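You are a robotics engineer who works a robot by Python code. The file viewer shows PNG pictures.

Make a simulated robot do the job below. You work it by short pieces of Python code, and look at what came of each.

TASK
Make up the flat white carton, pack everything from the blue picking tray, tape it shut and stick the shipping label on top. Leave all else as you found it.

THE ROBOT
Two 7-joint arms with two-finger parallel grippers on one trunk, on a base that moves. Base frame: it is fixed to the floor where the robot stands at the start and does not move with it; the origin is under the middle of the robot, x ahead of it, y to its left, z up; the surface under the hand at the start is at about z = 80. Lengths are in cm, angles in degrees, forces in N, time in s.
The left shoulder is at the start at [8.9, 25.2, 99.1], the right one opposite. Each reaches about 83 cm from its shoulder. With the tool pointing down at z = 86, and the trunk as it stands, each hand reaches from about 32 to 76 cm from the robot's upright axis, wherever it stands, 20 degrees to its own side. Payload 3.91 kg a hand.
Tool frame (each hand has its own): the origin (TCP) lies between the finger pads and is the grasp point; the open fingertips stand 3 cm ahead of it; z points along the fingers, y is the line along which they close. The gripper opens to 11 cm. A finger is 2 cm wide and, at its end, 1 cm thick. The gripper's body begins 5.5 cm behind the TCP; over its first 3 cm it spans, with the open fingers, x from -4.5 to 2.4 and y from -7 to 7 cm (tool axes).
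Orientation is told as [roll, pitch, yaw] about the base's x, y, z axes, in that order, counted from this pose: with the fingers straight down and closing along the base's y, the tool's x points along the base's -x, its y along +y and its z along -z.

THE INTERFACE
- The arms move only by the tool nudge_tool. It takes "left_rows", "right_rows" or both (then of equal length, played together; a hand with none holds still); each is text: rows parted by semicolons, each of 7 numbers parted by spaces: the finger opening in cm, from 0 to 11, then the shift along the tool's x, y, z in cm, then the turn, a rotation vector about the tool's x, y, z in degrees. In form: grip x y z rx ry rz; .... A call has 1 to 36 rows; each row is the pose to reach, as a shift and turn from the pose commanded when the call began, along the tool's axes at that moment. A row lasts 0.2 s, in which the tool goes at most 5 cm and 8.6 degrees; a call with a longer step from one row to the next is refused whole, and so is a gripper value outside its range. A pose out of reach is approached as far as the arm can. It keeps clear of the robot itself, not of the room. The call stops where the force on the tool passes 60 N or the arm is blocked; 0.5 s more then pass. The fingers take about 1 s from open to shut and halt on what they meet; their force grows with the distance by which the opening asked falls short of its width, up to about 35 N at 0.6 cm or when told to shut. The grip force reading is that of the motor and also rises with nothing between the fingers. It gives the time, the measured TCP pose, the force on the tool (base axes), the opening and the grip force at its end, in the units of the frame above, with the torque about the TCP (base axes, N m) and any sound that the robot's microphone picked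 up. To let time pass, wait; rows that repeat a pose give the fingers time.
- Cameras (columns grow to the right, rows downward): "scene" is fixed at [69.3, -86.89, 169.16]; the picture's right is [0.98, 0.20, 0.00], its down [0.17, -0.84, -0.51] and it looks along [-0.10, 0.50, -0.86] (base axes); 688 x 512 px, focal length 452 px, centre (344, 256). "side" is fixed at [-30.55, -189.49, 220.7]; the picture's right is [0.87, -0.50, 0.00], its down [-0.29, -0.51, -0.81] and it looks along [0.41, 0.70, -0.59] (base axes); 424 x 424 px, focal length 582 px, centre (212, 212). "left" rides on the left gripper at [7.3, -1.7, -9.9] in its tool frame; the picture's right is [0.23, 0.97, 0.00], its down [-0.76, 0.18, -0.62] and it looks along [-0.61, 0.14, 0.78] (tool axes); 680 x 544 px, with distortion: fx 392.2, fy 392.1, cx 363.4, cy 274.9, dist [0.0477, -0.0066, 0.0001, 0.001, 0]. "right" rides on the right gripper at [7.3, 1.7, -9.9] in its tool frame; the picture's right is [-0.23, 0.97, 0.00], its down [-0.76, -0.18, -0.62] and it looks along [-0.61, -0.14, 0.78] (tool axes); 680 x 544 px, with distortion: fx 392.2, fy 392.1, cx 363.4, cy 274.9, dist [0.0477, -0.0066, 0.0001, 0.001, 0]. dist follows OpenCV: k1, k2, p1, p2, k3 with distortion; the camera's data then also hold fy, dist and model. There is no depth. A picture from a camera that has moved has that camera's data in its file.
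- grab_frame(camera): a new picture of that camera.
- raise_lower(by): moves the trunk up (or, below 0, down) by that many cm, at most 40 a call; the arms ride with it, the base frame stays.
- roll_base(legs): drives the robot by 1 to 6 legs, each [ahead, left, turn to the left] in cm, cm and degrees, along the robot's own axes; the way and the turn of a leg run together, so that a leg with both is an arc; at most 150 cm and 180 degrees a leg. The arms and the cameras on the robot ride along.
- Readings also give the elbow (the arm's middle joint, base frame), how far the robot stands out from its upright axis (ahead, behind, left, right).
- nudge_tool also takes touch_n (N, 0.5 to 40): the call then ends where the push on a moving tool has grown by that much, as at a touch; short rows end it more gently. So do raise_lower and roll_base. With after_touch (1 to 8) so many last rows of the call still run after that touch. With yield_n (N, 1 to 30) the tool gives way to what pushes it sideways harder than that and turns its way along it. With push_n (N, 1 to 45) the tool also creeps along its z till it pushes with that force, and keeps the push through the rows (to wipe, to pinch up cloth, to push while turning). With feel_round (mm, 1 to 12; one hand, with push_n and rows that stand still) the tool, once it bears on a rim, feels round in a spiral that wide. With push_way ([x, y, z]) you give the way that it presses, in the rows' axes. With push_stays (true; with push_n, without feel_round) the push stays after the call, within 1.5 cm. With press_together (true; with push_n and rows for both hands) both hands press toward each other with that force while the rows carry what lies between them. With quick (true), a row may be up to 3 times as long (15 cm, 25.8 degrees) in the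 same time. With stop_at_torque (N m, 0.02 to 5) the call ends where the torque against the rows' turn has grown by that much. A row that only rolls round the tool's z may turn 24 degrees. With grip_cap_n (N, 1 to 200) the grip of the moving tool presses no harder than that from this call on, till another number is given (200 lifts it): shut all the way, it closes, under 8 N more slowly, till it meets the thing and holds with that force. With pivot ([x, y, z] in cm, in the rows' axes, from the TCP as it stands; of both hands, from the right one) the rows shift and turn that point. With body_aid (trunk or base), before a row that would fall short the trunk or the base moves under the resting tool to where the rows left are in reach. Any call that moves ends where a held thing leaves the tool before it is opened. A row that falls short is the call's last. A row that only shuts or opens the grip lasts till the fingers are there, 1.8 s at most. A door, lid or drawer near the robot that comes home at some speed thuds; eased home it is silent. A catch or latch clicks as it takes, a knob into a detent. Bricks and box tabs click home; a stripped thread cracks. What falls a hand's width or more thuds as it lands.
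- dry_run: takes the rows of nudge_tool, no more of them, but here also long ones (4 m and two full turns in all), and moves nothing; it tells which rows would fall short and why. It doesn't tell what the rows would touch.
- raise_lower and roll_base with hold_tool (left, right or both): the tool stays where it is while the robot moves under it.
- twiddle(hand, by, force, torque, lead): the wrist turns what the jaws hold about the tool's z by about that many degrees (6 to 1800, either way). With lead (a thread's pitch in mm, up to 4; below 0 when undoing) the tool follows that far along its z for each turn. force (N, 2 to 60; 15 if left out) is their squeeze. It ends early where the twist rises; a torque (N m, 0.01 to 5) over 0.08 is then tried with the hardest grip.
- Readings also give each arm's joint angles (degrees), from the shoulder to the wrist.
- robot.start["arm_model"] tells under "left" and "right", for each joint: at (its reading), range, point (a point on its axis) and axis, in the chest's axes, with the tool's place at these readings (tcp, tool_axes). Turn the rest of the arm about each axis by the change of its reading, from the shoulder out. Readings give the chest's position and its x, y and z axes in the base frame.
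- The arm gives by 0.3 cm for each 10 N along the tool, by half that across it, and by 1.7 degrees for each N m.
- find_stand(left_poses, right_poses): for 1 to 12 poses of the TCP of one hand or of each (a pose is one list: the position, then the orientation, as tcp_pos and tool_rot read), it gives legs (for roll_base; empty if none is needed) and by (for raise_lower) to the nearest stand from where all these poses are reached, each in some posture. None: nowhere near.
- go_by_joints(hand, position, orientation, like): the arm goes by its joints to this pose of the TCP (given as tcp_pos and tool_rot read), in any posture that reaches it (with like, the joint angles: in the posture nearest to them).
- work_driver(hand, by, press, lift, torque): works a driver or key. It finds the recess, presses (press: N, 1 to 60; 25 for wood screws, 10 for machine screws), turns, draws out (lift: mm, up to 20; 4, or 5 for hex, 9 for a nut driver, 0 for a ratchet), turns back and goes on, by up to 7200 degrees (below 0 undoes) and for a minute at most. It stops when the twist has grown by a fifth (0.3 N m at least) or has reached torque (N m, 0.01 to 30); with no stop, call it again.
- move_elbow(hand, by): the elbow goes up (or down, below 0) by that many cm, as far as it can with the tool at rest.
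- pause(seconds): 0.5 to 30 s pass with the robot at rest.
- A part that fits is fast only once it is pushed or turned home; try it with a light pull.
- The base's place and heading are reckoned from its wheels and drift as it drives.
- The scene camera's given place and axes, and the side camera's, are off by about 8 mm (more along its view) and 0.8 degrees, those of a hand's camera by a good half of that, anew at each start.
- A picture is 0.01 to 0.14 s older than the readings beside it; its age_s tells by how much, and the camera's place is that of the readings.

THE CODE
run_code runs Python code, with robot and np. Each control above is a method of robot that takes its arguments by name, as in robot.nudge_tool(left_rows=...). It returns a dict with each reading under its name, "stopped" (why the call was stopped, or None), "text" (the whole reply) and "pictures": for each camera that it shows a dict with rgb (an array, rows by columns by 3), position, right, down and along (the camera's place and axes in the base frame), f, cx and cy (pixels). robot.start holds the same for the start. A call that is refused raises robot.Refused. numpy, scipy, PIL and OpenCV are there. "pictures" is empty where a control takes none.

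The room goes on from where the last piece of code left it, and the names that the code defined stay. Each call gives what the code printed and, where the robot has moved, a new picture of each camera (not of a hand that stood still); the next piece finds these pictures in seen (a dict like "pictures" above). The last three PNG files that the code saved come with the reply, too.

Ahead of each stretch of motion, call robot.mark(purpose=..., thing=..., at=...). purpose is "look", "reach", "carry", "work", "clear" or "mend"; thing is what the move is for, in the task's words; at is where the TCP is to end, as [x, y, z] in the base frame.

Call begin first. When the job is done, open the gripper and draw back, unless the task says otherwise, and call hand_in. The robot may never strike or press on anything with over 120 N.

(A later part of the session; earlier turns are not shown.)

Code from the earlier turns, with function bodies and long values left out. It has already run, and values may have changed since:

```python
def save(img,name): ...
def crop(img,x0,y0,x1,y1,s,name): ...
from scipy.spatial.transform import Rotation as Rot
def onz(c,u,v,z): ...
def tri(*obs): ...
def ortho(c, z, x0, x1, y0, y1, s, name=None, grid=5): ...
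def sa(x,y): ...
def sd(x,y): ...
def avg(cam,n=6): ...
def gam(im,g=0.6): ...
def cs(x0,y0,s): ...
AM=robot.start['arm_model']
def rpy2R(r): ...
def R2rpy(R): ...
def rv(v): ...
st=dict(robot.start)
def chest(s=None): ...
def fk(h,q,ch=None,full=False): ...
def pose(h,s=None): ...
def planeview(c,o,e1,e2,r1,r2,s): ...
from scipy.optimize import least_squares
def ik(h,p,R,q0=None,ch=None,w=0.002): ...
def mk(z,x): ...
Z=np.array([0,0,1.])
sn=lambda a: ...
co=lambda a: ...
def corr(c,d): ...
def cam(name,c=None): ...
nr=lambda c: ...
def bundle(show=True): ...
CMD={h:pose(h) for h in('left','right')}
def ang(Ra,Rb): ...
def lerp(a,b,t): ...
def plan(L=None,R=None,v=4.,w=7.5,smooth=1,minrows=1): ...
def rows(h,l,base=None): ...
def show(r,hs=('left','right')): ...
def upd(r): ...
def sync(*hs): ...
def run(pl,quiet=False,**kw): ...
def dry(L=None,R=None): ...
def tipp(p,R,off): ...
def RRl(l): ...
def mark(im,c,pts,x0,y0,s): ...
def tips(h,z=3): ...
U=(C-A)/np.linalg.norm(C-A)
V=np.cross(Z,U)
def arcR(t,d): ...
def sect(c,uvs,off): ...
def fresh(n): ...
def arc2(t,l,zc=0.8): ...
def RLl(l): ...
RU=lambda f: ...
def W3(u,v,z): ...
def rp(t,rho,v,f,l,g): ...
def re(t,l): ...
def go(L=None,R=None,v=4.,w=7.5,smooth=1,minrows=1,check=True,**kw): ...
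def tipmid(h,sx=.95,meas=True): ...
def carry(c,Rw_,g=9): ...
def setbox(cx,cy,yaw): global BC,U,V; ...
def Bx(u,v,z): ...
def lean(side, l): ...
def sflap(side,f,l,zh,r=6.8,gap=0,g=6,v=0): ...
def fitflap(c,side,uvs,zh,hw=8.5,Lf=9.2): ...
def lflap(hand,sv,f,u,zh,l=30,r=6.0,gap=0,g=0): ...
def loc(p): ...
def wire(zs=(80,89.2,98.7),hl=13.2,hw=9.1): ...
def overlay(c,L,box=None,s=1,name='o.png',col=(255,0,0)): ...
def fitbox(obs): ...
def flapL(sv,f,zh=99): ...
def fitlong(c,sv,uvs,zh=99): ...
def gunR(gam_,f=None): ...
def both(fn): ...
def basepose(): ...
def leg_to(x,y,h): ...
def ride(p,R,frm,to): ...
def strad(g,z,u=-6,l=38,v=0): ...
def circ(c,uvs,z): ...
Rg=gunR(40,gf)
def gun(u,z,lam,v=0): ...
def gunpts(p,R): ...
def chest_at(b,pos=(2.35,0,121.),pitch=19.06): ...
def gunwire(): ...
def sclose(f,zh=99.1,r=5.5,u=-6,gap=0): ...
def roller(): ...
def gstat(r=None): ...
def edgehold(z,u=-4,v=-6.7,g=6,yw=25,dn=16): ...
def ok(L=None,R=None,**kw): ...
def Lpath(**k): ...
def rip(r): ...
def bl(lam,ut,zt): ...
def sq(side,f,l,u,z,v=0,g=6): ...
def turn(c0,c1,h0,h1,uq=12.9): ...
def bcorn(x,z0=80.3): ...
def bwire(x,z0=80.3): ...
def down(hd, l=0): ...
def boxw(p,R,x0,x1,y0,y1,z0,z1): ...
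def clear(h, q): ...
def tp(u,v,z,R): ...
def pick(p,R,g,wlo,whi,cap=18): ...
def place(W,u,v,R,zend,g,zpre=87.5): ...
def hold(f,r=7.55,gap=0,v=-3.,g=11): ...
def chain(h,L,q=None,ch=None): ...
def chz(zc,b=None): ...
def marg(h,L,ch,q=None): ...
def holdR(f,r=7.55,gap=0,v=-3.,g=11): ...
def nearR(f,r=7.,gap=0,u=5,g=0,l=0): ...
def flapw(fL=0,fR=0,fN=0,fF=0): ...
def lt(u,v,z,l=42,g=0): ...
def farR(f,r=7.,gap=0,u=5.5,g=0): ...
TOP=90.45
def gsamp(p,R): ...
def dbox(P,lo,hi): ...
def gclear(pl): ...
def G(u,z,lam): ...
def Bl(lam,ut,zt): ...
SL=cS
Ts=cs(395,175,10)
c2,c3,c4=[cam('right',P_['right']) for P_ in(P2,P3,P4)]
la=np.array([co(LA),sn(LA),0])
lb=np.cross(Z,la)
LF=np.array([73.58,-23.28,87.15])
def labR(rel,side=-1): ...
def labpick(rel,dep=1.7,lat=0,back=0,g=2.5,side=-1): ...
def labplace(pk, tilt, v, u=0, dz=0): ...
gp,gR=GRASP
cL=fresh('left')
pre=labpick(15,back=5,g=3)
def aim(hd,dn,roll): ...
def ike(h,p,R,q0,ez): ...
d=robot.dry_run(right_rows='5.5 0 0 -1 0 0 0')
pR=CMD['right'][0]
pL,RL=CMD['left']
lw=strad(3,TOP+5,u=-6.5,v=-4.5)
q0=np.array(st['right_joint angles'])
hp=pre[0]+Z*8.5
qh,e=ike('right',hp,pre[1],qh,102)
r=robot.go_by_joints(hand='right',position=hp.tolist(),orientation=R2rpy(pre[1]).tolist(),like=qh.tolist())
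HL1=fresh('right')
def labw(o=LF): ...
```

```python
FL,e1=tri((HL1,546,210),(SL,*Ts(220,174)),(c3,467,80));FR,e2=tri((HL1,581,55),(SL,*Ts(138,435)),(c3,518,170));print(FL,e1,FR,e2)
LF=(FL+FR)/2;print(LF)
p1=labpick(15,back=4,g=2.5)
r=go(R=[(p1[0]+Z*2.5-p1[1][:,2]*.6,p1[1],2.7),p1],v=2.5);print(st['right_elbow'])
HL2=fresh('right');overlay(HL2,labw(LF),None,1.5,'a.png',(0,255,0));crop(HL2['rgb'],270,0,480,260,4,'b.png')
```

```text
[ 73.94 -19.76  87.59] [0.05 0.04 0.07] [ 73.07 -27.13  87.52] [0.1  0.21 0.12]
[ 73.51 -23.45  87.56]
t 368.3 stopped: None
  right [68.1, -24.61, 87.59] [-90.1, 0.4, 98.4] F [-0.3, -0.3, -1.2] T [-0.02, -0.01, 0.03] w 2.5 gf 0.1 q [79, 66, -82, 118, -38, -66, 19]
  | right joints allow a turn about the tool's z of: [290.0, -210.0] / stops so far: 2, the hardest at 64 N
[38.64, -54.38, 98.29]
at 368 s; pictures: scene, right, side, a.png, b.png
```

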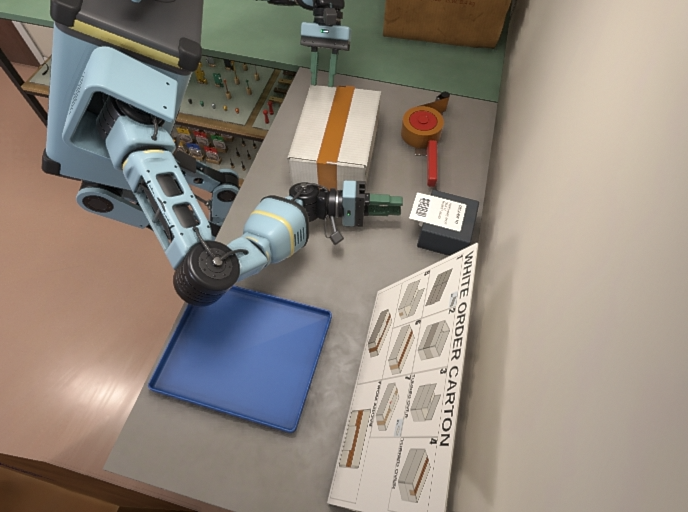

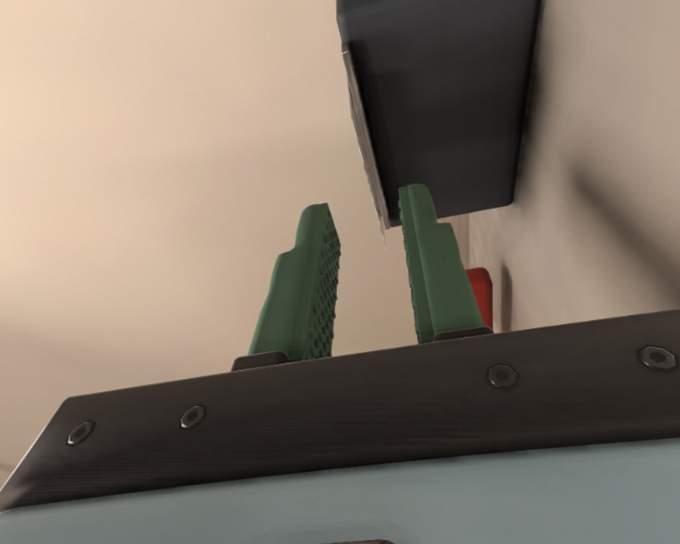

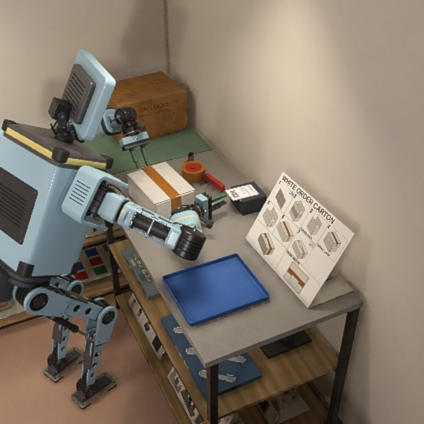

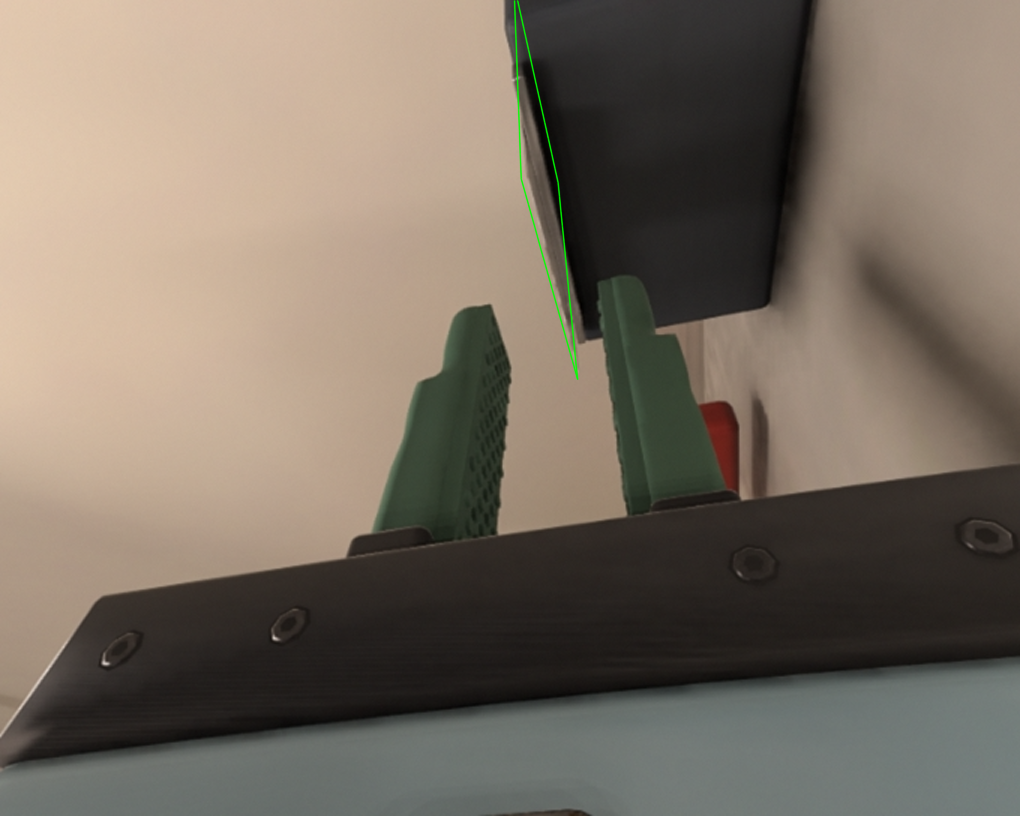

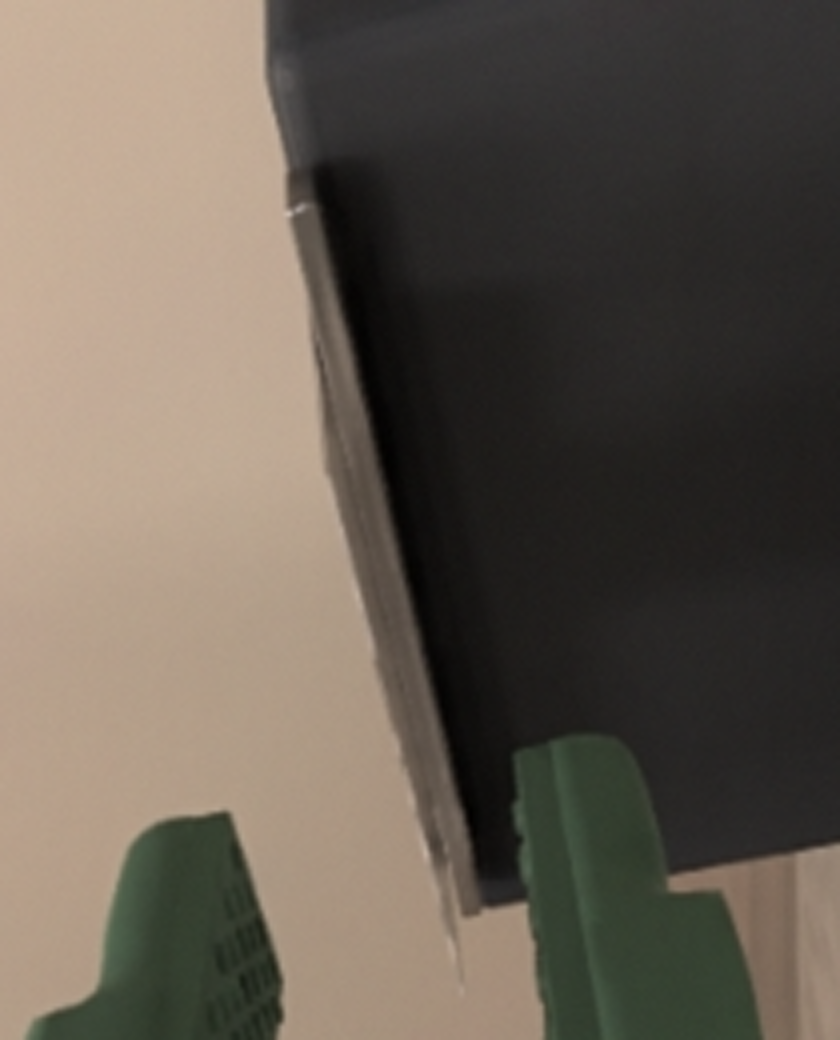

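```python
off=pose('right')[0]-CMD['right'][0];print(off)
pk_=labpick(15,dep=1.7,g=2.0);pkc=(pk_[0]-off-Z*.03,pk_[1],2.0)
r=go(R=[pkc],v=1.1,smooth=0)
if not r['stopped'] and np.linalg.norm(st['right_force'])<3.5:
    r=run({'right':[(pkc[0],pkc[1],0)]})
PICK=pose('right');print((tipmid('right',0)-LF)@la,tipmid('right',0))
HL3=fresh('right');crop(HL3['rgb'],270,30,480,290,4,'b.png')
c,_=avg('scene',6);crop(c['rgb'],385,170,495,265,9,'a.png')
```

```text
[-0.17  0.05  0.03]
t 369.7 stopped: None
  right [72.46, -24.17, 87.63] [-90.2, 0.3, 98.4] F [0.0, 0.4, -0.4] T [0.0, 0.0, 0.03] w 2.0 gf 0.0 q [83, 62, -82, 110, -36, -61, 20]
  | right joints allow a turn about the tool's z of: [300.0, -220.0] / stops so far: 2, the hardest at 64 N
t 370.3 stopped: None
  right [72.49, -24.17, 87.58] [-90.2, 0.2, 98.4] F [-0.6, -1.1, 0.0] T [0.05, 0.0, -0.02] w 0.03 gf 34.1 q [83, 63, -82, 110, -36, -61, 20]
  | right joints allow a turn about the tool's z of: [300.0, -220.0] / stops so far: 2, the hardest at 64 N
1.9701918729585883 [ 75.46 -23.73  87.59]
at 370 s; pictures: scene, right, side, b.png, a.png
```

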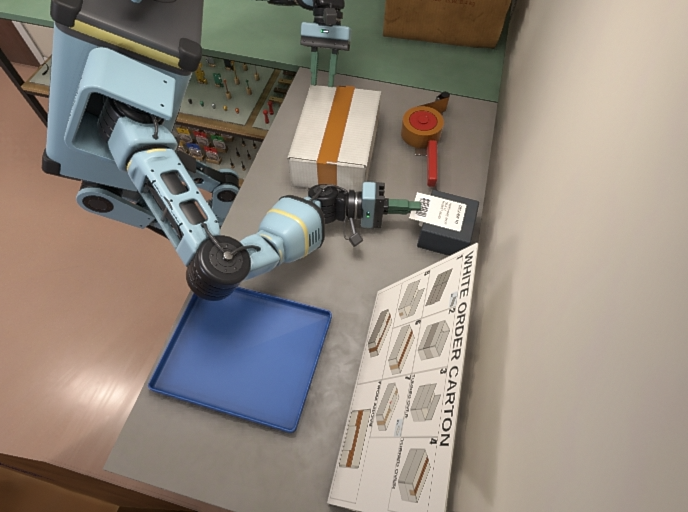

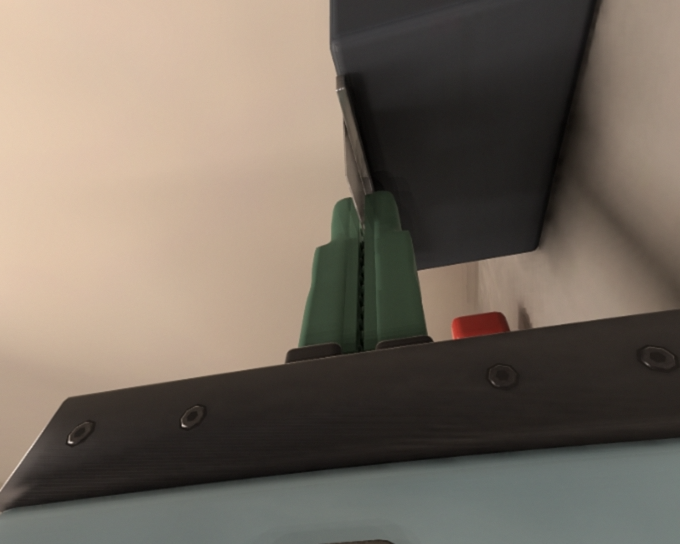

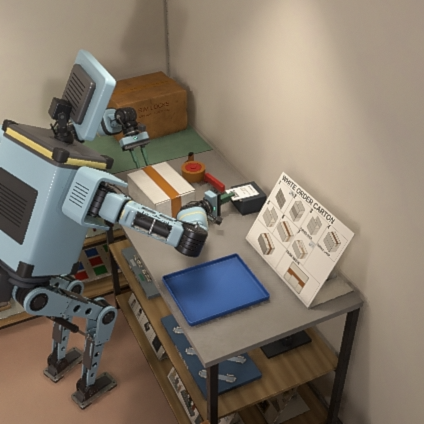

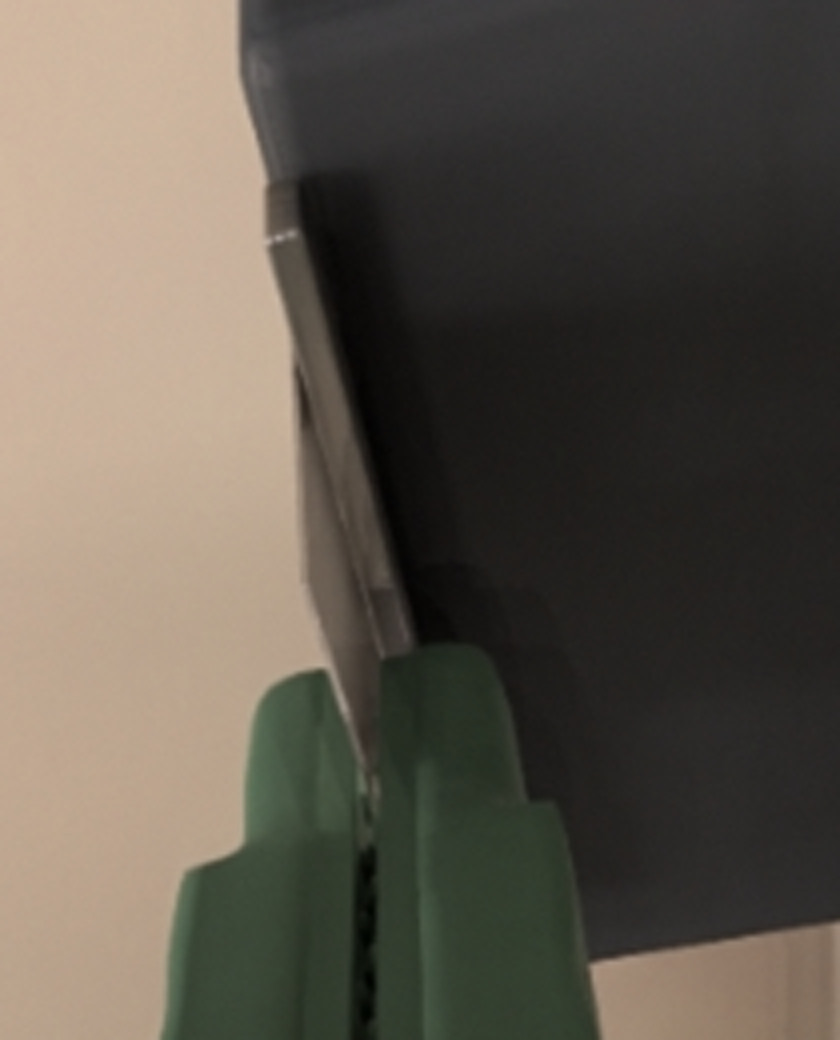

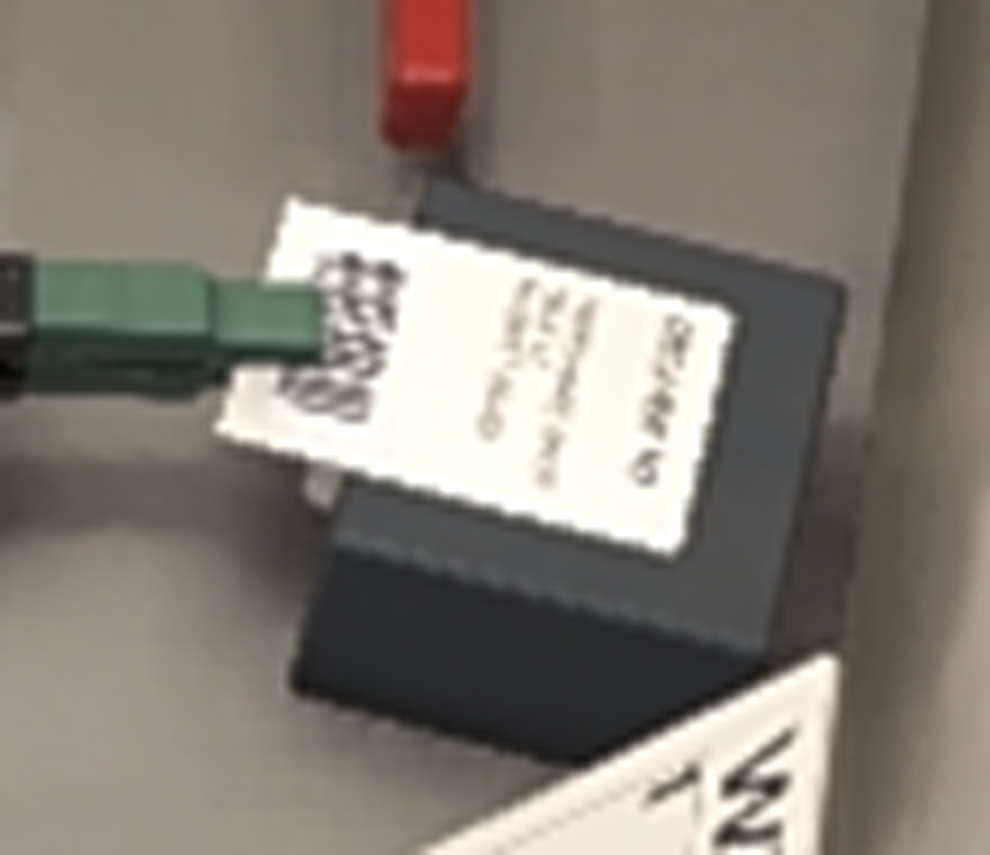

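```python
pR,RR=CMD['right']
robot.mark(purpose='carry',thing='shipping label onto the top of the carton',at=labplace((*PICK,0),20,-4.5)[0].round(1).tolist())
r=go(R=[(pR-la*1.5+Z*.5,RR,0)],v=.5,smooth=0)
if not r['stopped'] and np.linalg.norm(st['right_force'])<5:
    r=go(R=[(pR-la*4+Z*3,RR,0)],v=1.2,smooth=0)
HL4=fresh('right');crop(HL4['rgb'],220,0,520,300,3,'b.png')
c,_=avg('scene',6);crop(c['rgb'],365,150,495,265,8,'a.png')
```

```text
t 371.6 stopped: None
  right [70.97, -23.93, 87.82] [-90.2, 0.3, 98.4] F [-0.1, 0.0, -0.1] T [0.02, -0.01, 0.01] w 0.03 gf 34.0 q [82, 64, -82, 113, -36, -63, 19]
  | right joints allow a turn about the tool's z of: [300.0, -220.0] / stops so far: 2, the hardest at 64 N
t 372.6 stopped: None
  right [68.49, -23.69, 90.63] [-90.2, 0.3, 98.4] F [-0.5, 0.7, 0.5] T [0.0, -0.01, -0.01] w 0.03 gf 34.4 q [83, 66, -81, 121, -33, -67, 15]
  | right joints allow a turn about the tool's z of: [290.0, -210.0] / stops so far: 2, the hardest at 64 N
at 373 s; pictures: scene, right, side, b.png, a.png
```

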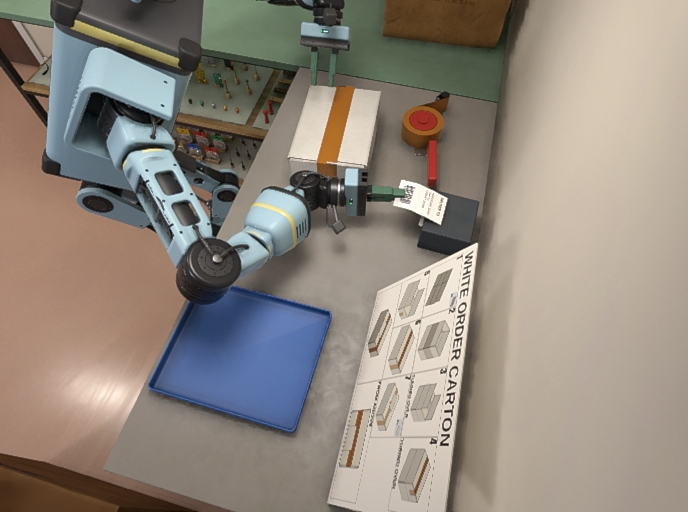

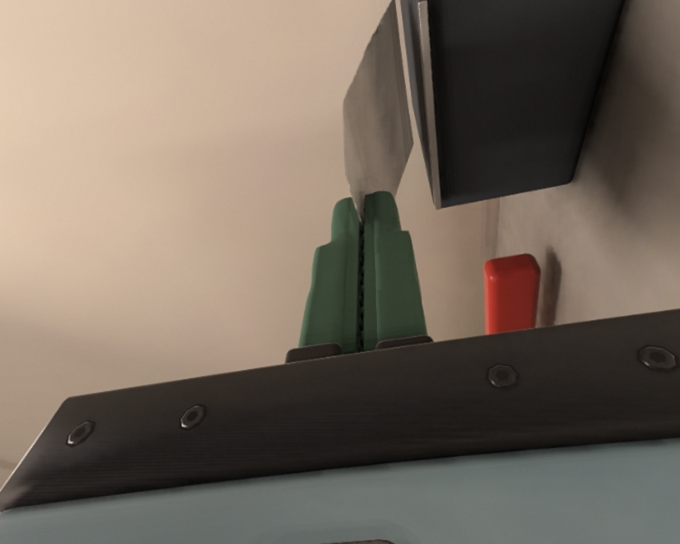

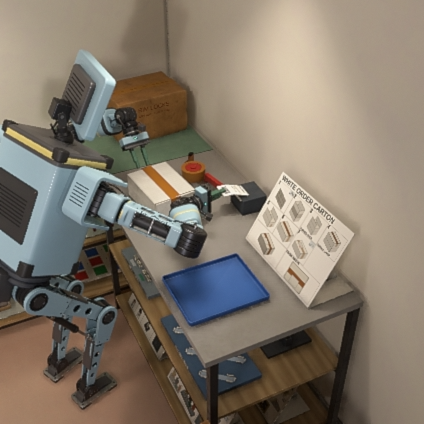

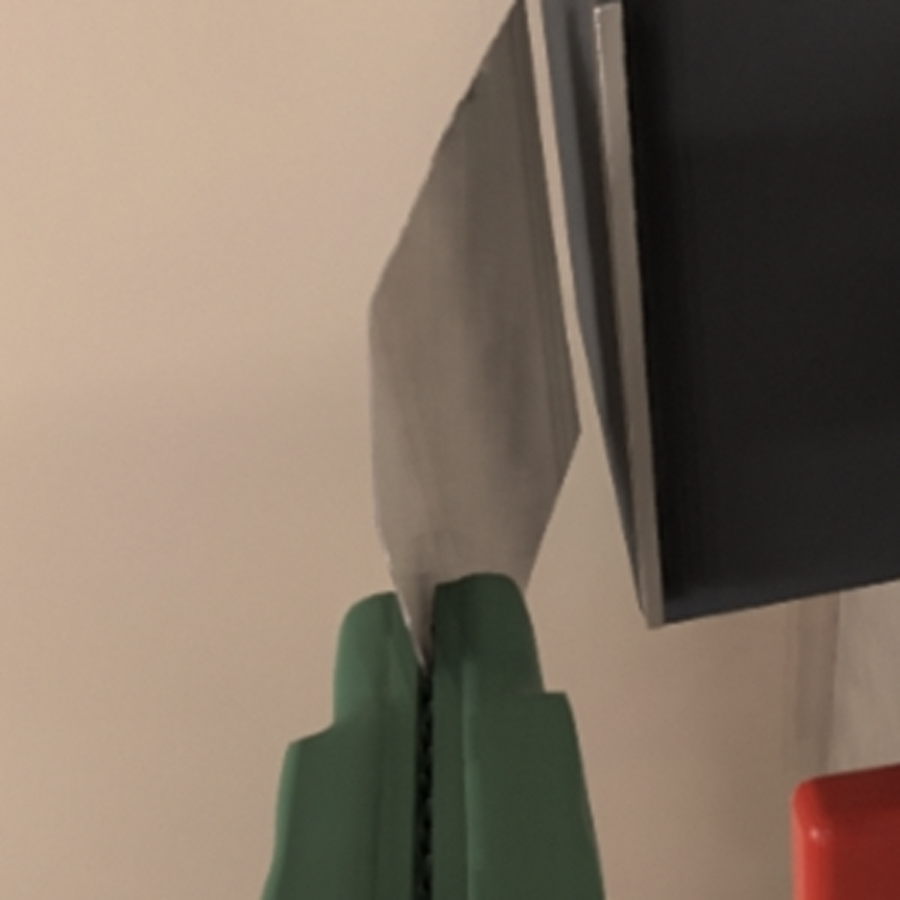

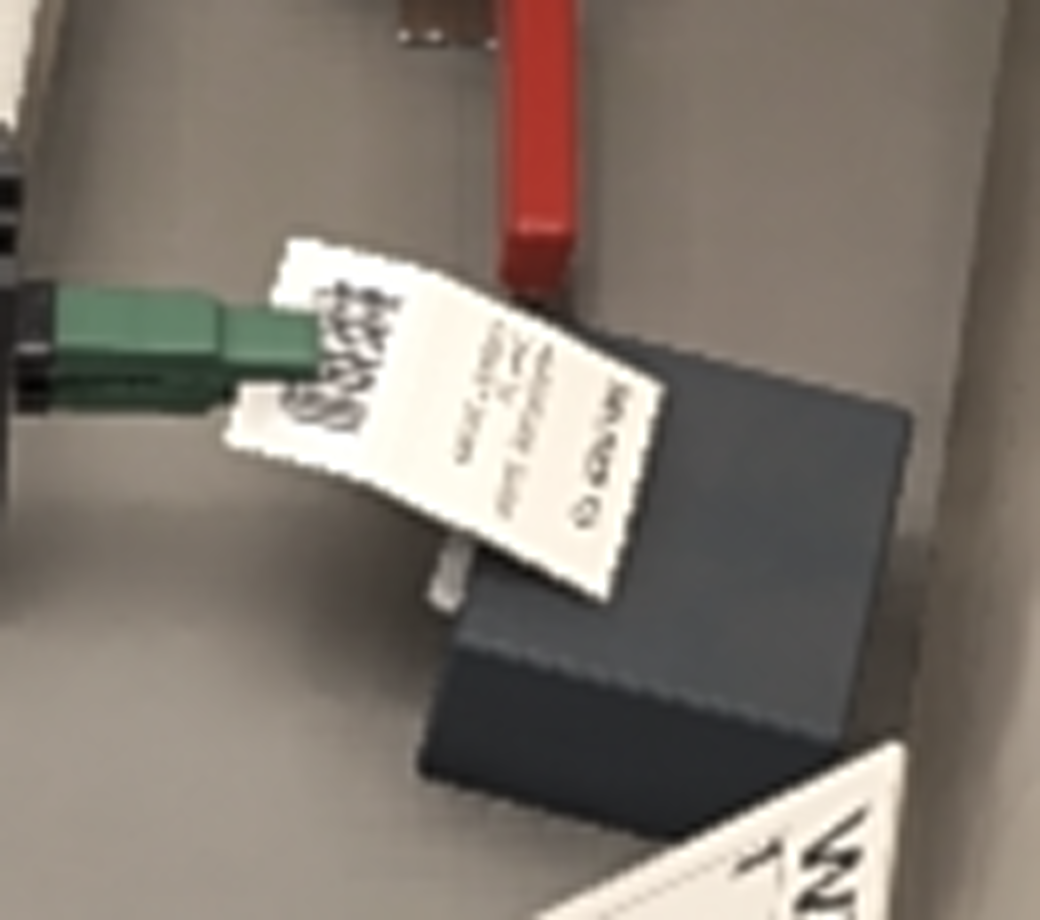

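```python
cS=cam('scene',c);Tq=cs(365,150,8);Tr=cs(220,0,3)
p,R=pose('right');A=np.column_stack([la,lb,Z]);o=p+(LF-PICK[0])
for nm,a,b in [('BL',(665,385),(580,432)),('BR',(607,602),(519,0)),('FR',(225,438),(378,525)),('kinkR',(358,475),(370,305))]:
    P_,e=tri((cS,*Tq(*a)),(HL4,*Tr(*b)));print(nm,A.T@(P_-o),e)
T=cs(270,70,7);im=crop(cS['rgb'],270,70,400,200,7,'a.png')
overlay(cS,wire((80,TOP),13.1,9.1)+[(Bx(-13,s_*2.35,TOP),Bx(13,s_*2.35,TOP)) for s_ in(-1,1)],(270,70,400,200),7,'b.png',(0,255,0))
# label-in-hand frame: origin on the label's middle line under the finger tips
def lab(u,v,h,th):
    To=LF+la*1.97;ex=-U*co(th)-Z*sn(th);Bm=np.column_stack([ex,-V,np.cross(ex,-V)]);Q=Bm@A.T
    return (Bx(u,v,TOP+h)+Q@(PICK[0]-To),Q@PICK[1],0)
up=(p+Z*7.5-la*1,R,0);hv=lab(9.5,-4.5,9.5,18)
q0,e=ik('right',up[0],up[1]);qh,e=ike('right',hv[0],hv[1],[90,69,-70,120,-35,41,21],103);print(q0.round(),qh.round(),e)
LT=[PICK[1].T@(LF+la*a_+lb*b_-Z*d_-PICK[0]) for a_,d_ in((0,0),(11,2.8)) for b_ in(-3.8,3.8)]
for t in np.linspace(0,1,9):
    p_,R_,pts,_=fk('right',q0+(qh-q0)*t,full=True);print(p_.round(),[(p_+R_@x).round().tolist() for x in LT[2:]],pts[[3,5]].round().tolist())
for nm,x in [('touch',lab(2.2,-4.5,5,20)),('low',lab(3.5,-4.5,1.6,30))]:
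    q,e=ike('right',x[0],x[1],qh,102);print(nm,q.round(),e,[loc(x[0]+x[1]@np.array(g)).round(1).tolist() for g in([2.4,5.5,-5.5],[-2.4,5.5,-5.5],[10,3.4,-10],[1,1,3],[-1,1,3])])
```

```text
BL [11.06  3.84 -2.35] [0.12 0.12]
BR [10.99 -3.62 -2.42] [0.34 0.34]
FR [ 0.02 -3.69 -0.06] [0.02 0.02]
kinkR [ 3.7  -3.68 -0.06] [0.09 0.09]
[ 90.  70. -77. 129. -20. -68.   6.] [ 73.  76. -41. 121. -34.  55.  27.] 2.1084058780906655e-14
[ 67. -24.  98.] [[79.0, -28.0, 95.0], [80.0, -20.0, 95.0]] [[39.0, -55.0, 102.0], [49.0, -26.0, 98.0]]
[ 67. -20. 100.] [[80.0, -22.0, 97.0], [79.0, -14.0, 97.0]] [[38.0, -56.0, 102.0], [50.0, -27.0, 99.0]]
[ 66. -17. 101.] [[78.0, -16.0, 98.0], [76.0, -9.0, 99.0]] [[38.0, -56.0, 102.0], [50.0, -28.0, 100.0]]
[ 64. -15. 102.] [[76.0, -11.0, 100.0], [72.0, -4.0, 100.0]] [[38.0, -56.0, 102.0], [51.0, -29.0, 101.0]]
[ 61. -13. 103.] [[72.0, -7.0, 100.0], [67.0, -1.0, 100.0]] [[37.0, -57.0, 102.0], [52.0, -30.0, 102.0]]
[ 58. -13. 103.] [[67.0, -4.0, 100.0], [61.0, -0.0, 100.0]] [[37.0, -57.0, 102.0], [53.0, -31.0, 103.0]]
[ 55. -13. 102.] [[62.0, -3.0, 99.0], [55.0, -0.0, 99.0]] [[36.0, -57.0, 103.0], [53.0, -32.0, 104.0]]
[ 52. -14. 102.] [[57.0, -4.0, 97.0], [49.0, -3.0, 97.0]] [[36.0, -58.0, 103.0], [54.0, -33.0, 105.0]]
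[ 49. -17. 101.] [[52.0, -6.0, 94.0], [44.0, -6.0, 94.0]] [[35.0, -58.0, 103.0], [54.0, -34.0, 106.0]]
touch [ 91.  67. -66. 120. -43.  44.  30.] 1.9355989492206416e-14 [[11.2, 0.1, 92.9], [12.4, -4.5, 93.3], [12.7, 8.6, 95.7], [2.3, -3.5, 94.5], [2.8, -5.4, 94.6]]
low [ 91.  66. -67. 120. -54.  49.  41.] 6.067532777810047e-12 [[12.8, 0.1, 91.1], [13.9, -4.5, 91.7], [13.8, 8.6, 94.1], [3.8, -3.5, 91.1], [4.2, -5.4, 91.3]]
at 373 s; pictures: a.png, b.png
```

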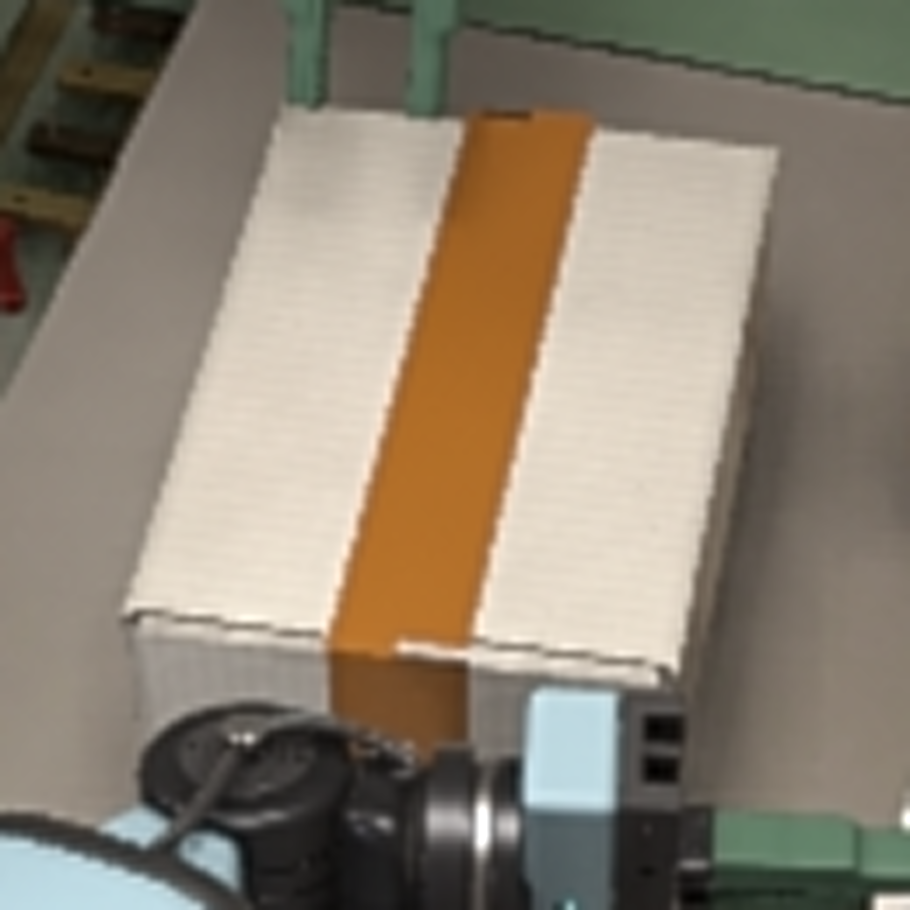

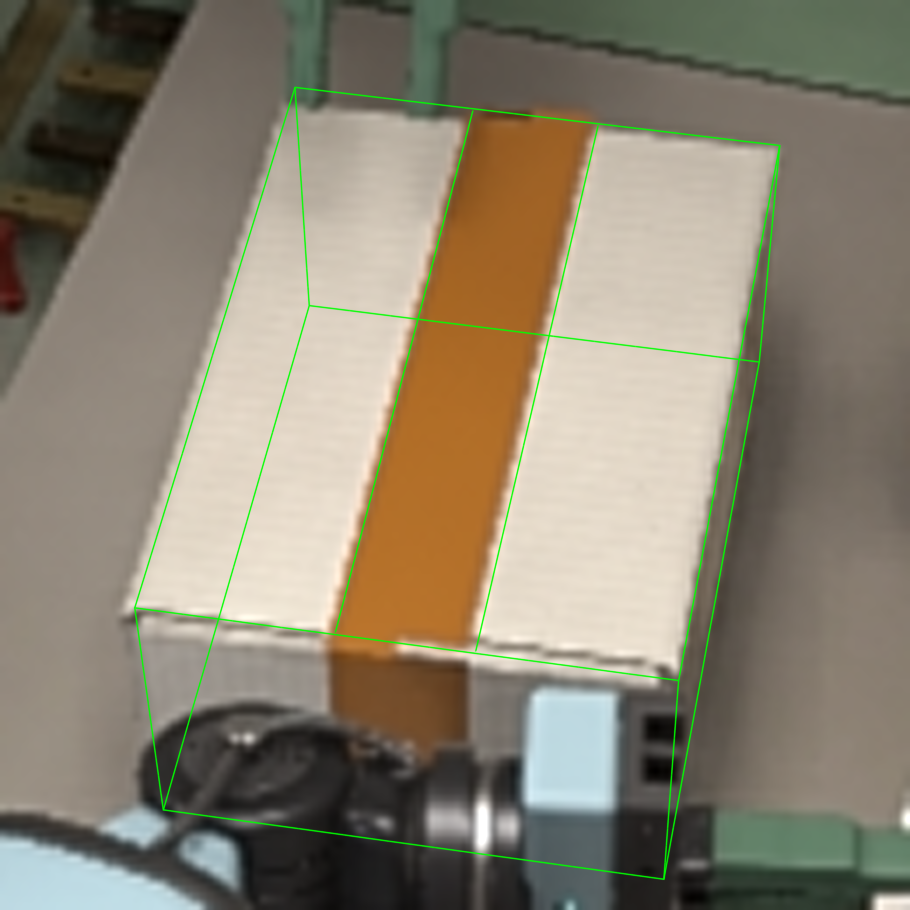

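```python
setbox(52.0,-4.45,1.6)
hv=lab(9,-4.6,9,18)
r=go(R=[up],v=3,quiet=True)
qh,e=ike('right',hv[0],hv[1],qh,104)
r=robot.go_by_joints(hand='right',position=hv[0].tolist(),orientation=R2rpy(hv[1]).tolist(),like=qh.tolist());upd(r);show(r,['right']);sync('right');print(st['right_elbow'],pose('right')[0]-hv[0],ang(pose('right')[1],hv[1]))
cL=fresh('left');cR=fresh('right');save(cL['rgb'],'b.png');c,_=avg('scene',6);cS=cam('scene',c);crop(c['rgb'],270,70,400,200,7,'a.png')
```

```text
Traceback (most recent call last):
  File "code155", line 5, in <module>
    r=robot.go_by_joints(hand='right',position=hv[0].tolist(),orientation=R2rpy(hv[1]).tolist(),like=qh.tolist());upd(r);show(r,['right']);sync('right');print(st['right_elbow'],pose('right')[0]-hv[0],ang(pose('right')[1],hv[1]))
Refused: it found no way there; nothing moved
at 374 s; pictures: scene, right, side
```

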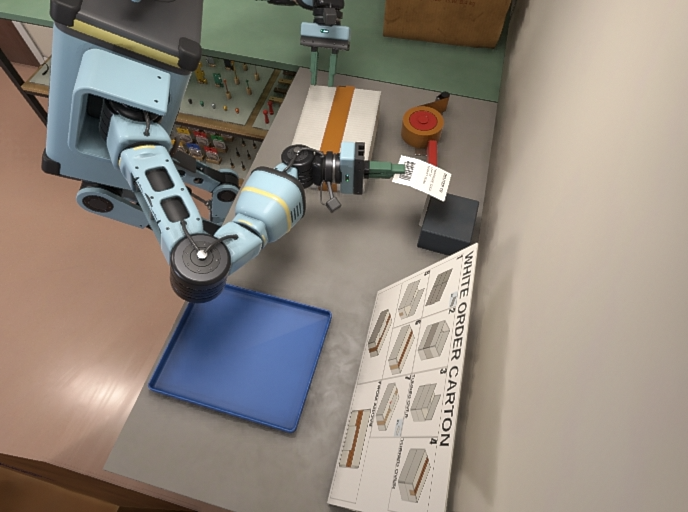

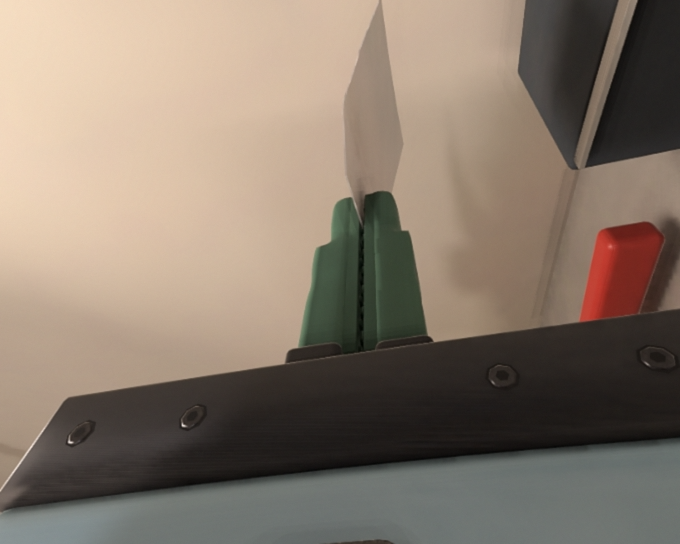

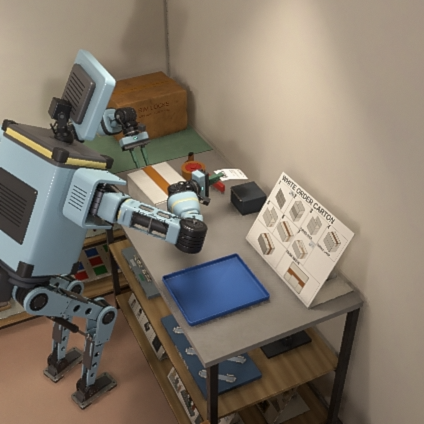

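```python
q0=np.array(st['right_joint angles']);print(q0.round(),qh.round(),st['right_elbow'])
Wj=[(*fk('right',q0+(qh-q0)*t),0) for t in np.linspace(0,1,9)[1:-1]]+[hv]
print(ok(R=Wj,smooth=1))
print(ok(R=Wj+[lab(2.2,-4.5,5,20),lab(3.5,-4.5,1.6,30)],smooth=1))
r=robot.find_stand(right_poses=[[*hv[0].tolist(),*R2rpy(hv[1]).tolist()]]);print(r['text'][:300])
```

```text
[ 90.  70. -78. 129. -21. -68.   6.] [ 79.  78. -49. 122. -32.  53.  24.] [38.96, -55.22, 102.04]
every row is in reach
every row is in reach
legs: []
by: 0.0
at 374 s; pictures: scene, side
```

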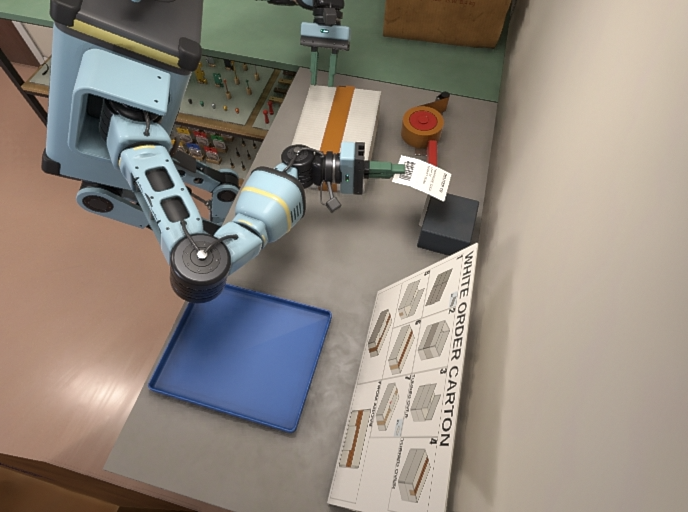

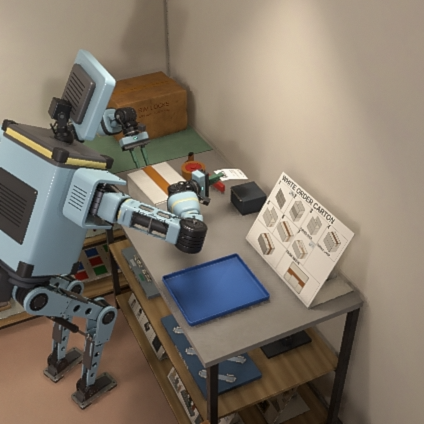

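```python
r=go(R=Wj[:5],smooth=1);print(st['right_elbow'])
if not r['stopped'] and st['right_elbow'][2]>95:
    r=go(R=Wj[5:],smooth=1);print(st['right_elbow'])
cL=fresh('left');cR=fresh('right');save(cL['rgb'],'b.png');c,_=avg('scene',6);cS=cam('scene',c);crop(c['rgb'],270,50,400,180,7,'a.png')
```

```text
t 375.9 stopped: None
  right [58.28, -12.54, 102.13] [-87.6, -0.4, 162.0] F [0.9, 0.5, -0.2] T [0.0, 0.03, 0.02] w 0.03 gf 33.8 q [81, 75, -57, 125, -38, 8, 27]
  | right joints allow a turn about the tool's z of: [250.0, -230.0] / stops so far: 2, the hardest at 64 N
[36.7, -57.29, 102.67]
t 377.6 stopped: None
  right [48.57, -16.22, 100.24] [-72.7, -4.6, -163.9] F [1.1, -0.2, -1.3] T [0.05, 0.03, -0.01] w 0.03 gf 34.2 q [81, 78, -50, 122, -32, 53, 24]
  | right joints allow a turn about the tool's z of: [150.0, -230.0] / stops so far: 2, the hardest at 64 N
[35.52, -58.2, 104.06]
at 378 s; pictures: scene, right, side, b.png, a.png
```

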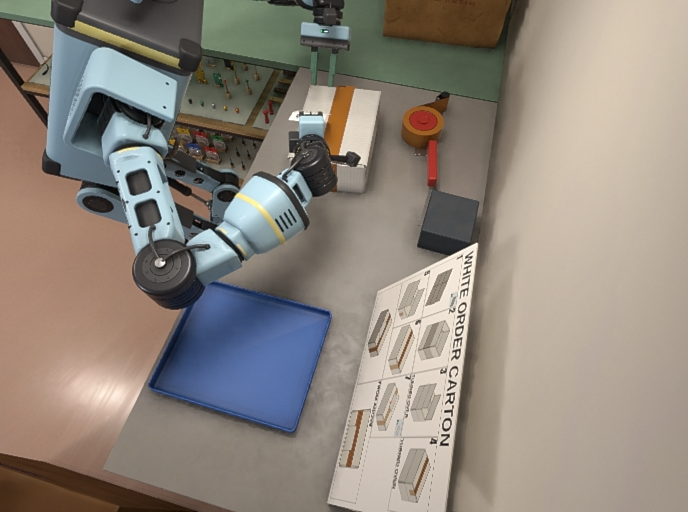

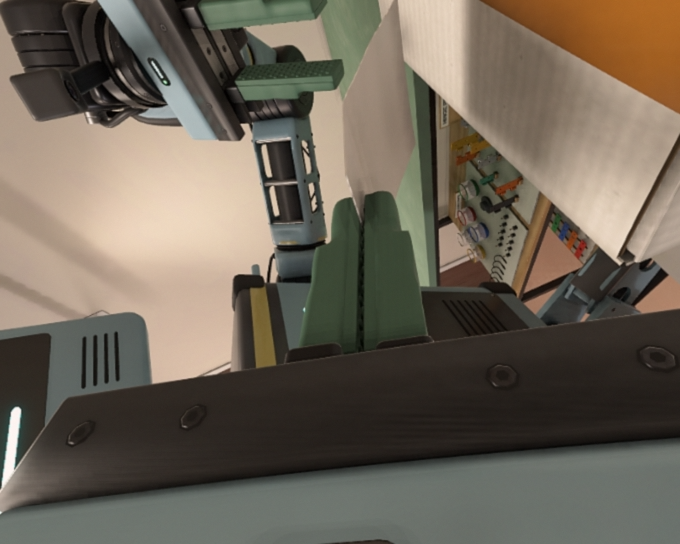

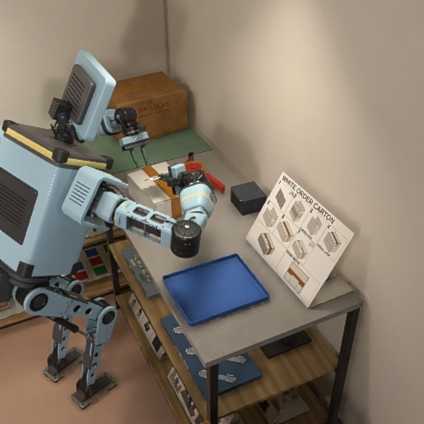

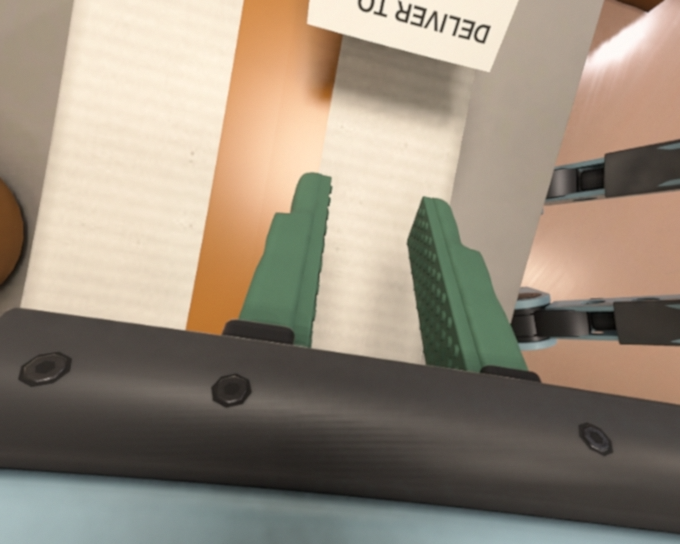

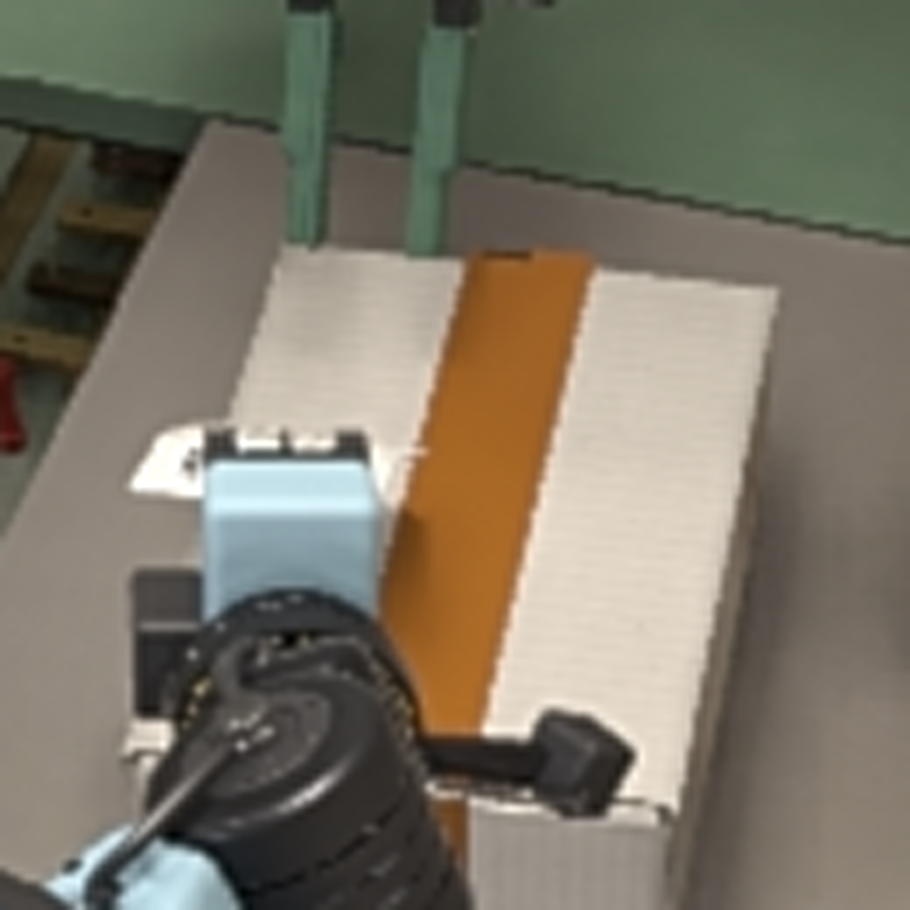

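```python
a,e1=tri((cL,308,24),(cR,397,0));b,e2=tri((cL,490,72),(cR,416,143));print(loc(a),e1,loc(b),e2,np.linalg.norm(a-b))
print('tips',loc(tipmid('right',0)))
for nm,pts in [('near edge',[(474,72),(454,195)]),('tape near',[(342,38),(321,172)]),('tape far',[(244,1),(187,328)]),('far edge',[(74,1),(23,305)])]:
    print(nm,[loc(onz(cL,*q,TOP)).round(2)[:2].tolist() for q in pts])
```

```text
[ 0.81 -1.23 94.32] [0.07 0.07] [ 0.82 -8.61 94.28] [0.03 0.03] 7.373168653207666
tips [ 8.91 -4.54 99.35]
near edge [[2.82, -9.17], [-3.38, -9.32]]
tape near [[2.81, -2.42], [-3.63, -2.53]]
tape far [[3.25, 2.25], [-12.1, 2.27]]
far edge [[1.24, 9.06], [-12.11, 9.04]]
at 378 s; pictures: none, as the robot has not moved
```

```python
LV=-4.25
r=go(R=[lab(4,LV,6.9,18),lab(2.5,LV,5.7,18)],v=2.2)
cL=fresh('left');cR=fresh('right');save(cL['rgb'],'b.png');print('tips',loc(tipmid('right',0)))
LW=[Bx(-5.7,-8.3,TOP),Bx(-5.7,-.8,TOP),Bx(5.7,-.8,TOP),Bx(5.7,-8.3,TOP)];LW=[(LW[i],LW[(i+1)%4]) for i in range(4)]
overlay(cL,LW,None,1.5,'b.png',(0,200,0))
```

```text
t 378.7 stopped: None
  right [48.85, -9.73, 96.93] [-72.8, -4.6, -163.8] F [-0.6, -0.6, -0.1] T [0.01, 0.02, 0.02] w 0.03 gf 34.5 q [82, 66, -56, 120, -44, 46, 31]
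  | right joints allow a turn about the tool's z of: [190.0, -220.0] / stops so far: 2, the hardest at 64 N
tips [ 2.43 -4.09 96.05]
at 379 s; pictures: scene, right, side, b.png
```

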